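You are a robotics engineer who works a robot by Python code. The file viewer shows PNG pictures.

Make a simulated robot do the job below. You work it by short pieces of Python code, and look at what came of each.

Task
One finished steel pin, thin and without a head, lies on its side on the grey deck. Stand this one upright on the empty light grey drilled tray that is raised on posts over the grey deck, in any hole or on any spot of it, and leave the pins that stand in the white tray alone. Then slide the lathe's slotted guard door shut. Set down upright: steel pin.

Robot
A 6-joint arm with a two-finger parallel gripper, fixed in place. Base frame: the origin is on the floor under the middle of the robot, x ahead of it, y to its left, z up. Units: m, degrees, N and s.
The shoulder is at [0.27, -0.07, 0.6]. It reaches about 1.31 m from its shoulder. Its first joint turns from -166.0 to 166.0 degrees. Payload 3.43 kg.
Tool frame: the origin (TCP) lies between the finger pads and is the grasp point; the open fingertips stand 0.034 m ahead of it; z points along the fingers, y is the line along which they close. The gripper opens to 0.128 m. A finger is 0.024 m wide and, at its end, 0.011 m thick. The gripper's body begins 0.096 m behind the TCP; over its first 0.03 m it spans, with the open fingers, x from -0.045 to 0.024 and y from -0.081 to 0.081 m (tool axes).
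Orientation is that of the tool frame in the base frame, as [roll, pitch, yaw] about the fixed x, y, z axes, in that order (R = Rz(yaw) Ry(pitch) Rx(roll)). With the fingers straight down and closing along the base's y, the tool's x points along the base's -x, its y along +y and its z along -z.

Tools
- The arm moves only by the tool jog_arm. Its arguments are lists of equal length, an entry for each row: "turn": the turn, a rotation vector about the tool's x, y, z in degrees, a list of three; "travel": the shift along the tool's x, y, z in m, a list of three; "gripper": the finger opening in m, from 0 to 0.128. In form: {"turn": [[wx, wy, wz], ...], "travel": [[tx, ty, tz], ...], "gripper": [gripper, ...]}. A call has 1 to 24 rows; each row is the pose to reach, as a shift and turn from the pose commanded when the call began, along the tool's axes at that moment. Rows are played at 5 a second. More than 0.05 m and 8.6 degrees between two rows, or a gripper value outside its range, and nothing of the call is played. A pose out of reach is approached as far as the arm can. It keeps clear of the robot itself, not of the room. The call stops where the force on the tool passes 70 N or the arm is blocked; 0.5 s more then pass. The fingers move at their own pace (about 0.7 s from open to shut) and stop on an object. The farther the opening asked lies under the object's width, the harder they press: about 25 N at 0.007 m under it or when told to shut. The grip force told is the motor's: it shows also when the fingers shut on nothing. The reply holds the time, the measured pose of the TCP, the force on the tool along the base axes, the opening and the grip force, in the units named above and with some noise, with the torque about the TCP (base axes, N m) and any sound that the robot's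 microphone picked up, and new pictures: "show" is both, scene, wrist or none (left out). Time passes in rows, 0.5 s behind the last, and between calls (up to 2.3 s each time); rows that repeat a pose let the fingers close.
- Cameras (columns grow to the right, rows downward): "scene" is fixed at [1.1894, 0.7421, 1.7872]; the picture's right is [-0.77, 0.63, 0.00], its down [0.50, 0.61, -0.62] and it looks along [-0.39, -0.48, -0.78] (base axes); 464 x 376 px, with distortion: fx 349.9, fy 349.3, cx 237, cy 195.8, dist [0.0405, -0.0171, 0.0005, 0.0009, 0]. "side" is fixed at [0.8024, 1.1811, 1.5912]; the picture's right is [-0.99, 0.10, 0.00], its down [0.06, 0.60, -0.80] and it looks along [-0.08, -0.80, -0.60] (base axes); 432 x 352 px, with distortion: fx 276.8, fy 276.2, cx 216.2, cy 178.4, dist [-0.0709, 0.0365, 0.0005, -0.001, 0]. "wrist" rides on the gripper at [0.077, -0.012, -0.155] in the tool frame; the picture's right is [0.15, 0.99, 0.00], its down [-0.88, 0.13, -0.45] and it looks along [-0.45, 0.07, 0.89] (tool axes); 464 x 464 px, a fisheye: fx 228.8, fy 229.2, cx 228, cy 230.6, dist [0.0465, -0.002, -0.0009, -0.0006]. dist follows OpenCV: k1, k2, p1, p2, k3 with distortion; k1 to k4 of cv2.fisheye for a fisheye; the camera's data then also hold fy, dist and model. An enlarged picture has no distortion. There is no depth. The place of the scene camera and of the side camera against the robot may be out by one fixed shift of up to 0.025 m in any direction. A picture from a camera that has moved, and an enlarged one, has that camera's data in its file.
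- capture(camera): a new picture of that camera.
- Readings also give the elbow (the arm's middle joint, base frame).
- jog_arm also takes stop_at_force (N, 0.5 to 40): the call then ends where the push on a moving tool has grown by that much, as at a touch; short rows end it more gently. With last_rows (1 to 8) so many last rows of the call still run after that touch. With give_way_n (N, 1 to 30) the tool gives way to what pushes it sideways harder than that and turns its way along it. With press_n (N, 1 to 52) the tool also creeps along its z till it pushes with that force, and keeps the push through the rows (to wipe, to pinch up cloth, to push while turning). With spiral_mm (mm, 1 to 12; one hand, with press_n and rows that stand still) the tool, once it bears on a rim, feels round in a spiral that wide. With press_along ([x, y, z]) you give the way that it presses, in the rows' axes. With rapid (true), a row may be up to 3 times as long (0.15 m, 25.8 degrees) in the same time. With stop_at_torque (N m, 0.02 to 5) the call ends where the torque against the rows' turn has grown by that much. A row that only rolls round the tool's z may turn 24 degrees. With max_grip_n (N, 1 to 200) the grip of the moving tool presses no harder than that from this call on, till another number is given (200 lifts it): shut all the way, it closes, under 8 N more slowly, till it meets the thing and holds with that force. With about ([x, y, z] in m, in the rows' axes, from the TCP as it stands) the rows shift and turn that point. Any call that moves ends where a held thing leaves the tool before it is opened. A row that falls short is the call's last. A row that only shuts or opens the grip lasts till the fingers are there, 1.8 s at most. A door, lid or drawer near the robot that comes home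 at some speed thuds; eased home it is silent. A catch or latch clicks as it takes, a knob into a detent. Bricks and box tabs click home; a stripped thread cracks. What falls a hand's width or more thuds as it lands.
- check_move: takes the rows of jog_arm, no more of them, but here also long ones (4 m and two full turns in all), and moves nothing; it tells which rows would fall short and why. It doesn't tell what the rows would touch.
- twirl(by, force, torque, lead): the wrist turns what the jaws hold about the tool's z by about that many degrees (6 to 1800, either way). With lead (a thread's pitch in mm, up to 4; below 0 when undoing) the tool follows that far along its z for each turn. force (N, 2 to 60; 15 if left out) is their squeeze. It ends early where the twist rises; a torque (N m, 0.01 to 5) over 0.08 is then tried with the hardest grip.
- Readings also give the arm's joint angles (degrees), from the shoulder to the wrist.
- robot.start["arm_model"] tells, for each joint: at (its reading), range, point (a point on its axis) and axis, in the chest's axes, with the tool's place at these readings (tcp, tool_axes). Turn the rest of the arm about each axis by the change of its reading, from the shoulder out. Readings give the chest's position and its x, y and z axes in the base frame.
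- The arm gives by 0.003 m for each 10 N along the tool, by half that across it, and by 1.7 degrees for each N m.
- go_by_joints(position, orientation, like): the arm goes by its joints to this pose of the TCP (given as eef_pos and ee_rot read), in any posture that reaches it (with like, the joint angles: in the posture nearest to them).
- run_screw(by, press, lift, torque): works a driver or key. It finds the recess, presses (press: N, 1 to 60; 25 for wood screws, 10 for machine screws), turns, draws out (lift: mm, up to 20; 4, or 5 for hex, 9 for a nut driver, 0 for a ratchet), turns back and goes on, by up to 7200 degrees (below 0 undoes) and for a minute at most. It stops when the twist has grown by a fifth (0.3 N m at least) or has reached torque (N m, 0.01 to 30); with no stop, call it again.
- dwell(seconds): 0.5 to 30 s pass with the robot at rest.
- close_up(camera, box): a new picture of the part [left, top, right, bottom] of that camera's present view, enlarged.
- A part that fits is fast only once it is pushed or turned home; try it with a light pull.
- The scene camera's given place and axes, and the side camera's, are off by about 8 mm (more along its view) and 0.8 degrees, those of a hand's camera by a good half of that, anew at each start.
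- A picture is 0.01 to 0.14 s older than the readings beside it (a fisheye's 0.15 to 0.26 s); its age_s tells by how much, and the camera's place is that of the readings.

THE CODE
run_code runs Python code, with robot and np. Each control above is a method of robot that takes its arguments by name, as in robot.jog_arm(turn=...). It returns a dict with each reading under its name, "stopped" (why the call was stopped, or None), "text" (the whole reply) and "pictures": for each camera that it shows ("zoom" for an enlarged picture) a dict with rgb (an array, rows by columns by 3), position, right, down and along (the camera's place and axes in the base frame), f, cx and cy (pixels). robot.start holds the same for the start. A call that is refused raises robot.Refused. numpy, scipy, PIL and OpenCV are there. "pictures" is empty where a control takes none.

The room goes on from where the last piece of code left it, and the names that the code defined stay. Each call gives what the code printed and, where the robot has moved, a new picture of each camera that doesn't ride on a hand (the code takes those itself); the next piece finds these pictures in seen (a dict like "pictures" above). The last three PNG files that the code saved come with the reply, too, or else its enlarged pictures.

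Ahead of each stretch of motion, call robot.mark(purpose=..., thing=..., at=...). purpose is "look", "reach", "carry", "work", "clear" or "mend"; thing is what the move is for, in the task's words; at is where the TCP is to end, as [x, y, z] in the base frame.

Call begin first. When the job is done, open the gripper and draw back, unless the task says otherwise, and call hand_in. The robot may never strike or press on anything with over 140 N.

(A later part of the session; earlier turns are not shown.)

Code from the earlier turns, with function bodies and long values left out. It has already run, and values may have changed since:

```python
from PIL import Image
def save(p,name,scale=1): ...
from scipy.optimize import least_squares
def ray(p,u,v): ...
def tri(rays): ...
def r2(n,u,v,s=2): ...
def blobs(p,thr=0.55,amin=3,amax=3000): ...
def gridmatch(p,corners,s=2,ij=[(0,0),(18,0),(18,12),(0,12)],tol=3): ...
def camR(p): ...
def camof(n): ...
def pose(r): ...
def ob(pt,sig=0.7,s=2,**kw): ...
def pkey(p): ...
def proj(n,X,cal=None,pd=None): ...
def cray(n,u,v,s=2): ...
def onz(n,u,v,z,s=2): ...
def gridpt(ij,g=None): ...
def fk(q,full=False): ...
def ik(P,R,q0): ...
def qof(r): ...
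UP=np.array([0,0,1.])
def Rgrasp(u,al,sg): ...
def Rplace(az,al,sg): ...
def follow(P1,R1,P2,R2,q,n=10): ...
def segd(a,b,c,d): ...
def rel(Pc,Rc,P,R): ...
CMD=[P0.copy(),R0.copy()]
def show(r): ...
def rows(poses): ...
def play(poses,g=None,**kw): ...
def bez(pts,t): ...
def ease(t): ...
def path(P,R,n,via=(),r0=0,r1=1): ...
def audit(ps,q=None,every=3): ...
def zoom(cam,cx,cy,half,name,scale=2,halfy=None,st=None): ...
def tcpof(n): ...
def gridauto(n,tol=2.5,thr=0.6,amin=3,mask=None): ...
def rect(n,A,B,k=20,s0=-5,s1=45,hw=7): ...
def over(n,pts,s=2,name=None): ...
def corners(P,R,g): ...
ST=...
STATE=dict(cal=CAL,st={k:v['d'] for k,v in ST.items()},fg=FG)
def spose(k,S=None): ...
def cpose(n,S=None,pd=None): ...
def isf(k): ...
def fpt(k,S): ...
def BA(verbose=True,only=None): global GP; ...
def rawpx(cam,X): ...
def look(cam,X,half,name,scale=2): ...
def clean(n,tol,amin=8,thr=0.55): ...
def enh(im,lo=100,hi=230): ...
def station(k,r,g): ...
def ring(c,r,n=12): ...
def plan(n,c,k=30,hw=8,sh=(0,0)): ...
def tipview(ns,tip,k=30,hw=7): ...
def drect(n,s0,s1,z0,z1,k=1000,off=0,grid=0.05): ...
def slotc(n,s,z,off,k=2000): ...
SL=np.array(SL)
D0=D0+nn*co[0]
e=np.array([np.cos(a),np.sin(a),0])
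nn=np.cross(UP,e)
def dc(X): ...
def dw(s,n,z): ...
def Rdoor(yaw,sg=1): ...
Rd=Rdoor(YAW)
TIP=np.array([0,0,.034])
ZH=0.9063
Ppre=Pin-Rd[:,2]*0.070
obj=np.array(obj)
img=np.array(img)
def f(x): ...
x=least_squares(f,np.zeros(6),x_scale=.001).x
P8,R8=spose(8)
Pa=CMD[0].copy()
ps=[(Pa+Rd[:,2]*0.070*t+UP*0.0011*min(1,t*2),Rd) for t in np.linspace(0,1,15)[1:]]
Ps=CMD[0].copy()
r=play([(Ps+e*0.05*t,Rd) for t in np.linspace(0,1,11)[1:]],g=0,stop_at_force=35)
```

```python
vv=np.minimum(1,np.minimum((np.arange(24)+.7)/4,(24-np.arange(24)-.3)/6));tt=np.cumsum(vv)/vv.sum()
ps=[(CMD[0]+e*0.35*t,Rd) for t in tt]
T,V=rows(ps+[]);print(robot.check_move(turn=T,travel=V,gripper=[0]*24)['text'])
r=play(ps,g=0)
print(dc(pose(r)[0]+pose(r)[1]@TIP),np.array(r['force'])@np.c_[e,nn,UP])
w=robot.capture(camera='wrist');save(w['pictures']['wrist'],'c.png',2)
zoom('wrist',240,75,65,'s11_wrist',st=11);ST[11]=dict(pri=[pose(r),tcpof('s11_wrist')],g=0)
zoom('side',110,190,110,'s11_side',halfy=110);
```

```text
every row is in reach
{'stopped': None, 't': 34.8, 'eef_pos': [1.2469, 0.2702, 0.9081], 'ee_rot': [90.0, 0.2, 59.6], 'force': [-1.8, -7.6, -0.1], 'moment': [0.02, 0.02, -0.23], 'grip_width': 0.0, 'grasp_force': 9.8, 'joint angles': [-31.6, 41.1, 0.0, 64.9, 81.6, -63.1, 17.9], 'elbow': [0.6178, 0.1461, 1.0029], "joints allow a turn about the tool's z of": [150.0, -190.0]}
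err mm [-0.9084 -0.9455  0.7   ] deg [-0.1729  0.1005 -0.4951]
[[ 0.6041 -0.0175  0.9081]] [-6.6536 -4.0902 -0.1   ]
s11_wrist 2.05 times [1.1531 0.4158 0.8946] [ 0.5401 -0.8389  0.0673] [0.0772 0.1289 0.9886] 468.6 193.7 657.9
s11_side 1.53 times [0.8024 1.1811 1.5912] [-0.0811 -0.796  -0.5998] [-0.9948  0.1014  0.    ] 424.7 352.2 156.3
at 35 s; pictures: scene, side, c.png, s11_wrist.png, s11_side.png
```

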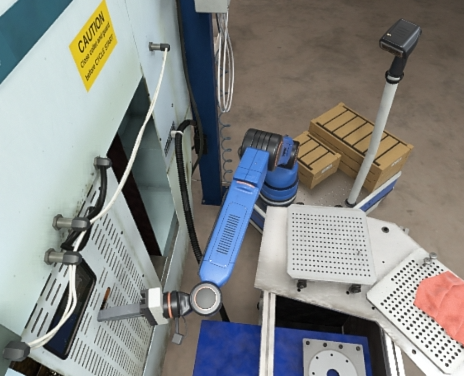

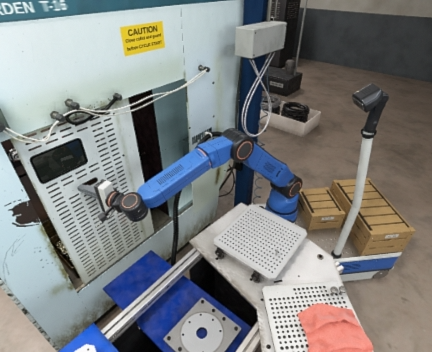

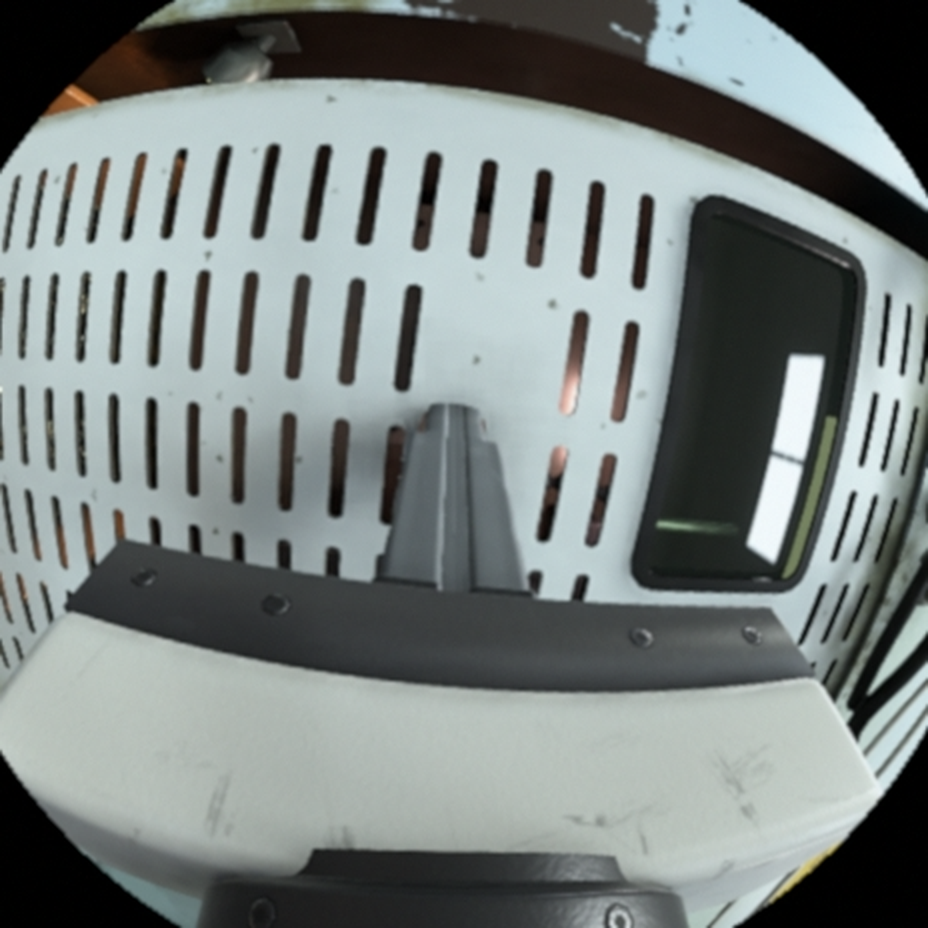

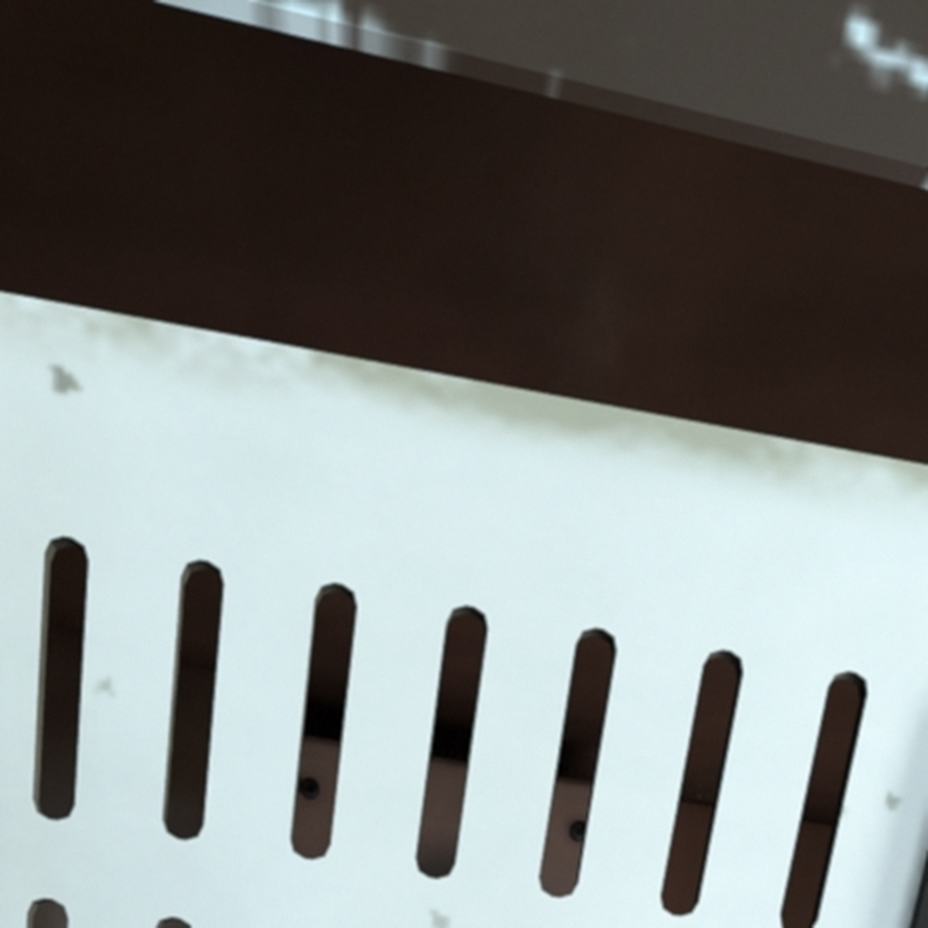

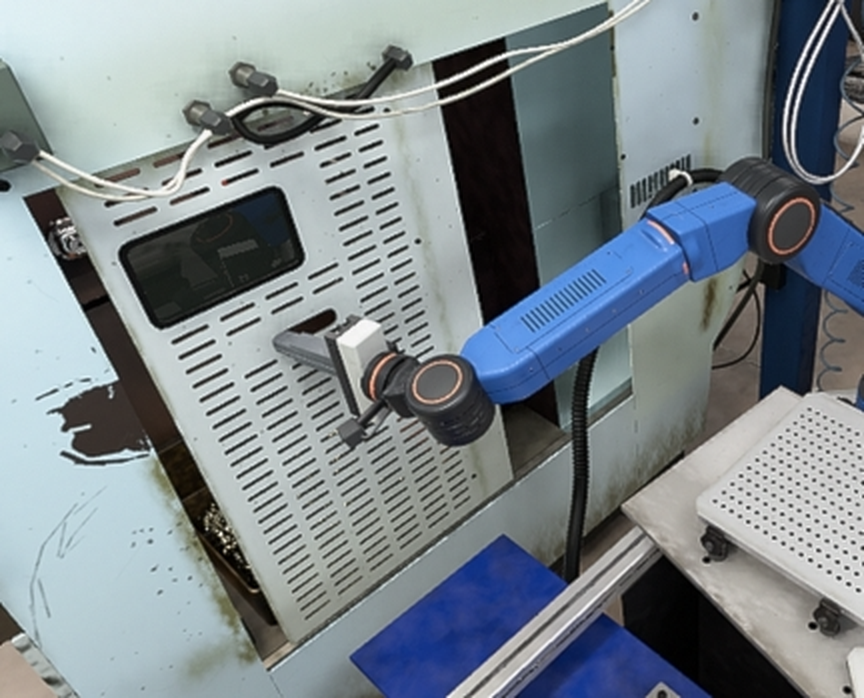

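```python
def ondoor(n,u_,v_,off=0):
    o,d=cray(n,u_,v_);return dc(o+d*((D0+nn*off-o)@nn)/(d@nn))[0]
print('edge',ondoor('s11_wrist',464,377),'jamb',ondoor('s11_wrist',464,75,0.006),ondoor('s11_side',120,382,0.01))
ps=[(CMD[0]+e*0.072*t-UP*0.0005*min(1,3*t),Rd) for t in np.linspace(0,1,25)[1:]]
T,V=rows(ps);print(robot.check_move(turn=T,travel=V,gripper=[0]*24)['text'])
Pbefore=CMD[0].copy()
r=play(ps,g=0,stop_at_force=12)
print(dc(pose(r)[0]+pose(r)[1]@TIP),np.array(r['force'])@np.c_[e,nn,UP])
w=robot.capture(camera='wrist');save(w['pictures']['wrist'],'c.png',2)
zoom('wrist',240,75,65,'s12_wrist',st=12);ST[12]=dict(pri=[pose(r),tcpof('s12_wrist')],g=0)
zoom('side',110,190,110,'s12_side',halfy=110);
```

```text
edge [ 0.7471 -0.      0.9022] jamb [0.7802 0.006  0.8964] [0.7785 0.01   0.9658]
every row is in reach
t: 38.5
eef_pos: [1.2761, 0.2992, 0.9065]
ee_rot: [90.2, 0.2, 59.8]
force: [-2.2, -3.7, -1.0]
moment: [0.01, 0.01, -0.08]
grip_width: 0.0
grasp_force: 9.7
joint angles: [-32.2, 46.1, 0.0, 55.4, 84.0, -63.0, 13.0]
elbow: [0.6454, 0.1668, 0.9667]
joints allow a turn about the tool's z of: [160.0, -180.0]
chest position: [0.2724, -0.0005, 0.5992]
chest axes: [[1.0, 0.0002, -0.0022], [-0.0002, 1.0, -0.0008], [0.0022, 0.0008, 1.0]]
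heard: thud
stopped in row 16: the force on the tool changed by as much as was asked; the commanded pose now lies on the row's line, as far along as the tool got
err mm [0. 0. 0.] deg [0. 0. 0.]
[[ 0.6453 -0.0177  0.9064]] [-4.1737 -1.0537 -1.    ]
s12_wrist 2.05 times [1.1809 0.4465 0.8934] [ 0.5422 -0.8376  0.0669] [0.076  0.1282 0.9889] 468.6 193.7 657.9
s12_side 1.53 times [0.8024 1.1811 1.5912] [-0.0811 -0.796  -0.5998] [-0.9948  0.1014  0.    ] 424.7 352.2 156.3
at 39 s; pictures: scene, side, c.png, s12_wrist.png, s12_side.png
```

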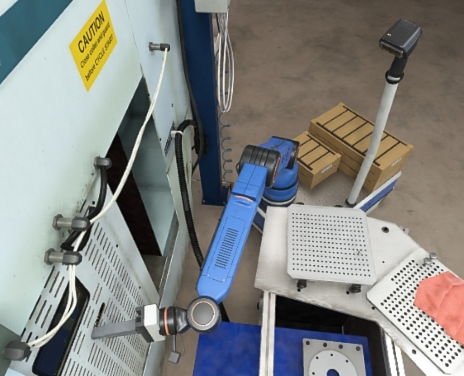

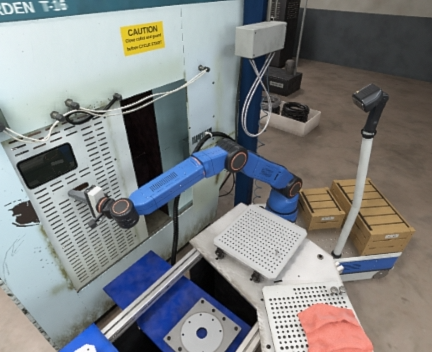

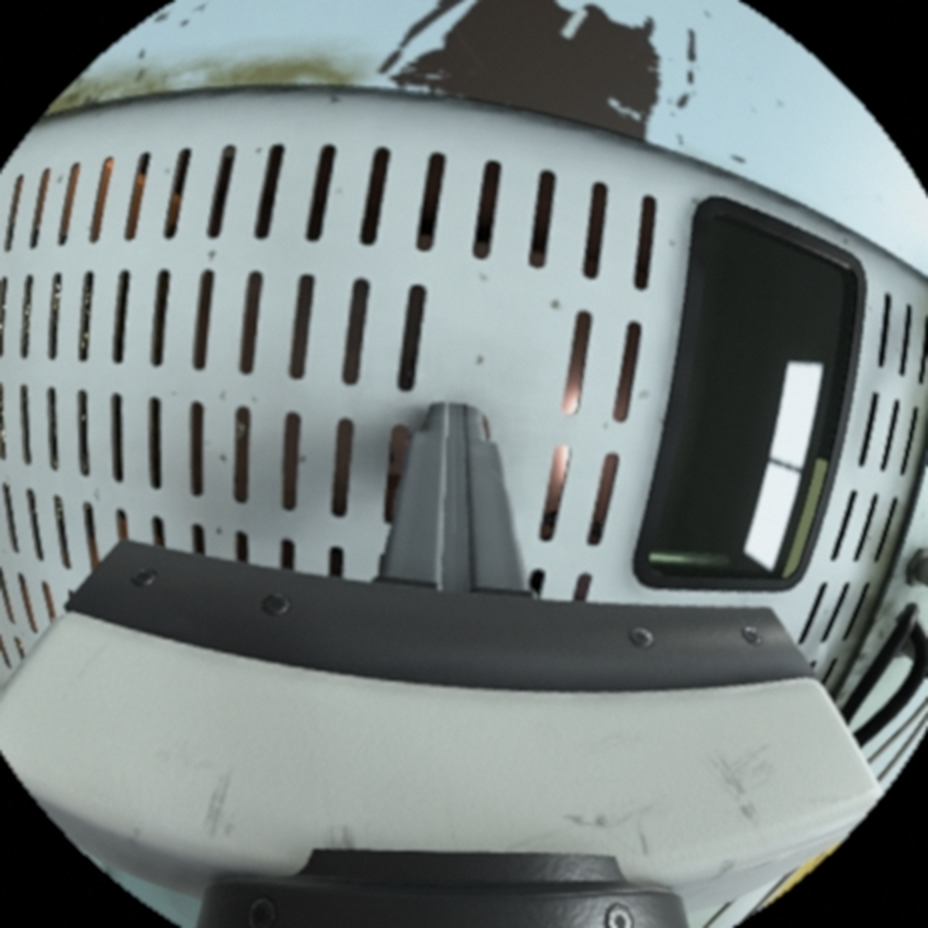

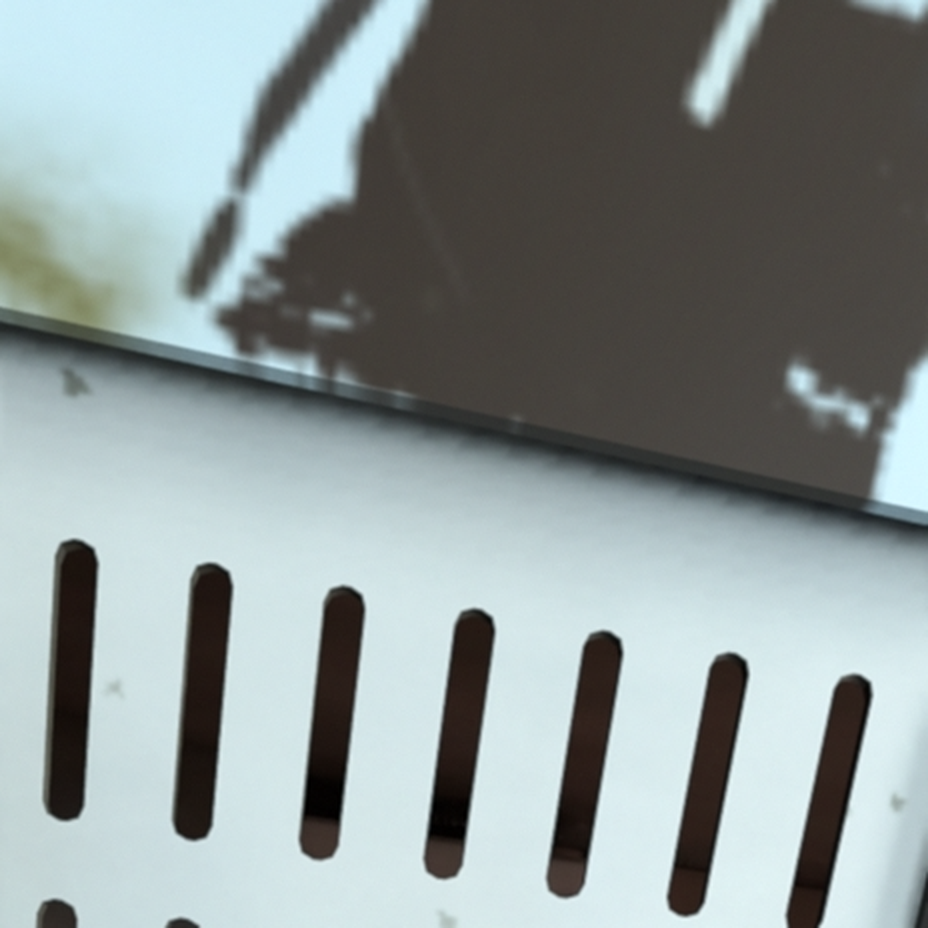

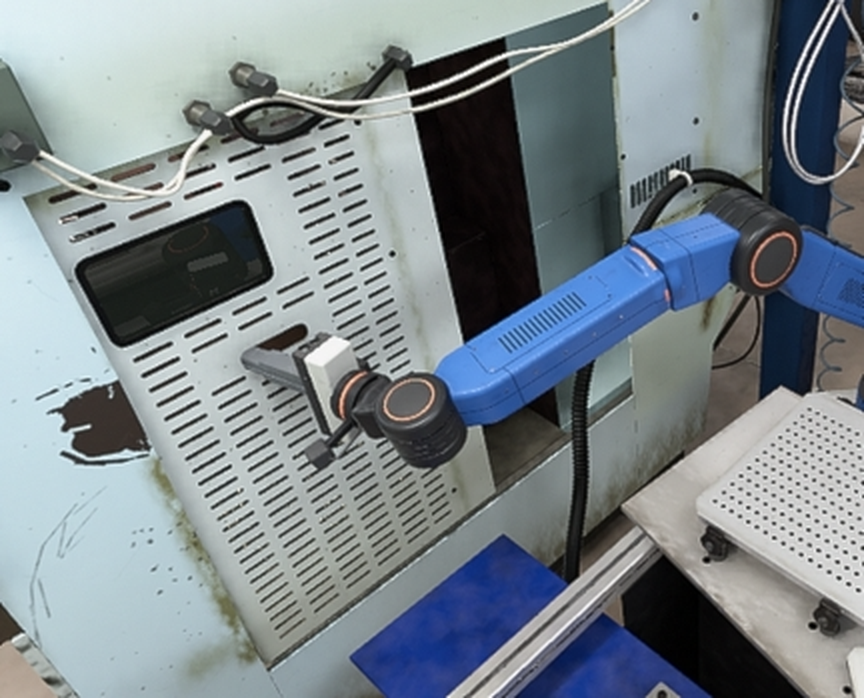

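```python
Pa=CMD[0].copy();Ra=CMD[1].copy()
Pend=Pa-Rd[:,2]*0.18-e*0.05+UP*0.03
robot.mark(purpose='clear',thing="lathe's slotted guard door",at=[float(a) for a in Pend])
back=[0.002,0.009,0.021,0.038,0.06,0.085,0.11,0.133,0.153,0.168,0.177,0.18]
side=[0.003,0.006,0.009,0.013,0.019,0.025,0.032,0.038,0.043,0.047,0.049,0.05]
up=[0,0,0,0,0.002,0.007,0.013,0.019,0.024,0.028,0.0295,0.03]
ps=[(Pa-Rd[:,2]*b-e*s+UP*h,Ra) for b,s,h in zip(back,side,up)]
r=play(ps,g=[0]*5+[0.03,0.06,0.09,0.128,0.128,0.128,0.128],max_grip_n=200)
zoom('wrist',235,130,90,'s13_wrist',st=13);ST[13]=dict(pri=[pose(r),tcpof('s13_wrist')],g=.128)
zoom('side',110,190,110,'s13_side',halfy=110)
zoom('scene',390,255,55,'s13_scene',halfy=45);
```

```text
{'stopped': None, 't': 41.9, 'eef_pos': [1.085, 0.3538, 0.9364], 'ee_rot': [90.0, -0.1, 60.1], 'force': [-0.3, -0.7, 0.5], 'moment': [-0.02, -0.01, -0.03], 'grip_width': 0.1282, 'grasp_force': 0.0, 'joint angles': [-42.6, 31.4, 0.0, 78.8, 83.7, -73.7, 21.2], 'elbow': [0.5169, 0.1567, 1.0628], "joints allow a turn about the tool's z of": [150.0, -190.0]}
err mm [ 0.2304  0.273  -0.1   ] deg [ 0.1595 -0.3233  0.3002]
s13_wrist 1.88 times [0.9904 0.4993 0.9234] [ 0.5463 -0.8349  0.0662] [0.0733 0.1265 0.9892] 430.1 211.9 483.8
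s13_side 1.53 times [0.8024 1.1811 1.5912] [-0.0811 -0.796  -0.5998] [-0.9948  0.1014  0.    ] 424.7 352.2 156.3
s13_scene 4.24 times [1.1894 0.7421 1.7872] [-0.3941 -0.481  -0.7832] [-0.7735  0.6337  0.    ] 1484.4 -409.8 -59.5
at 42 s; pictures: scene, side, s13_wrist.png, s13_side.png, s13_scene.png
```

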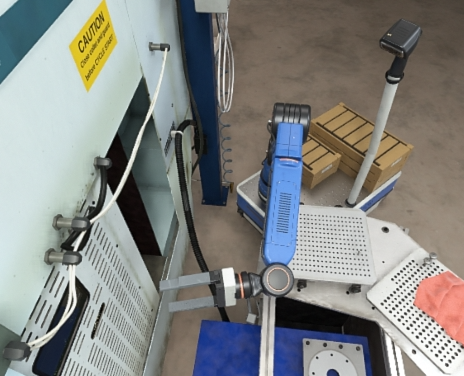

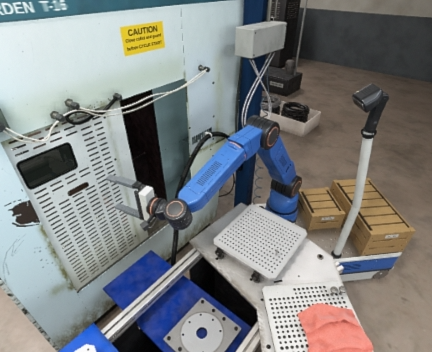

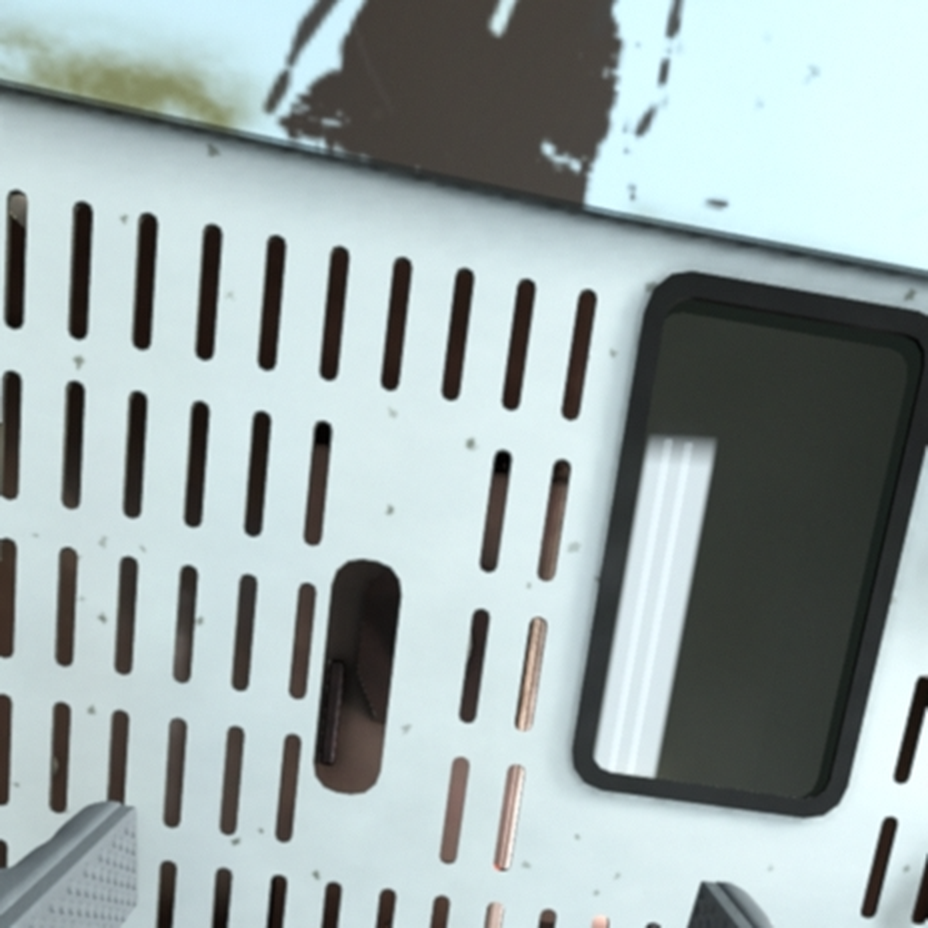

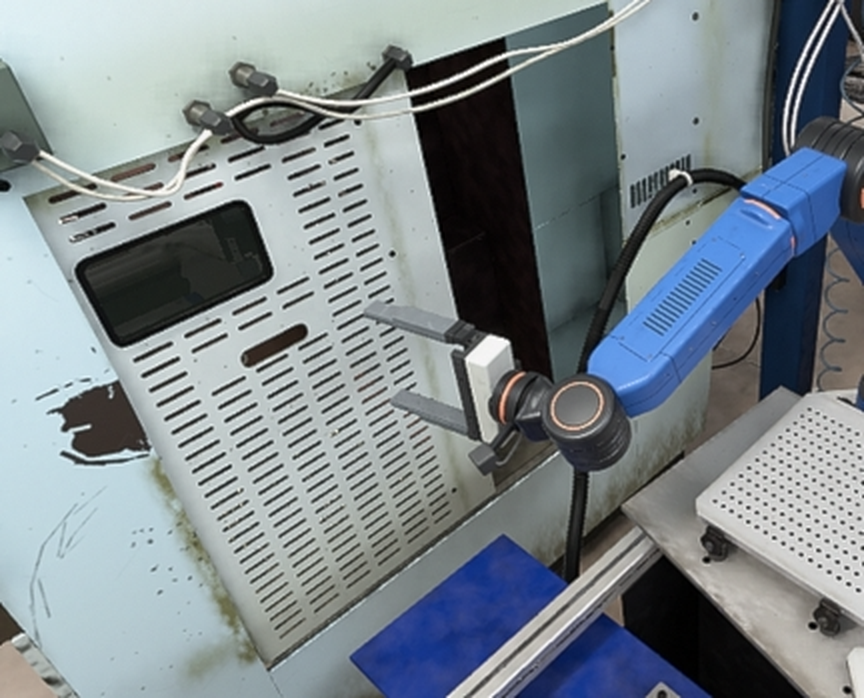

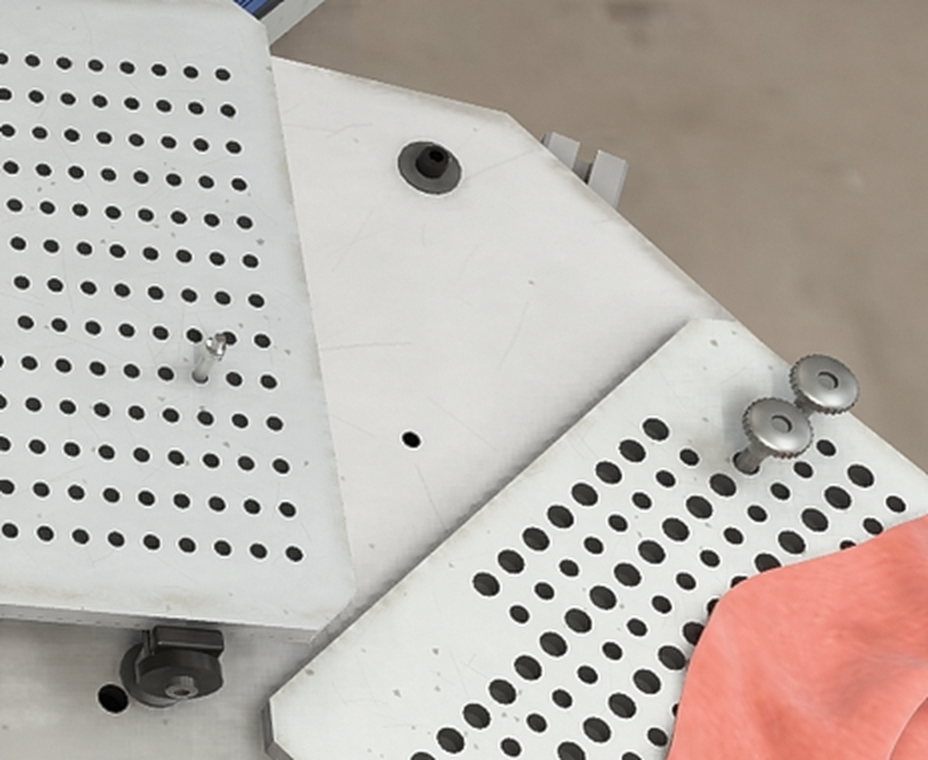

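Request:
hand_in()

```text
Handed in.
```

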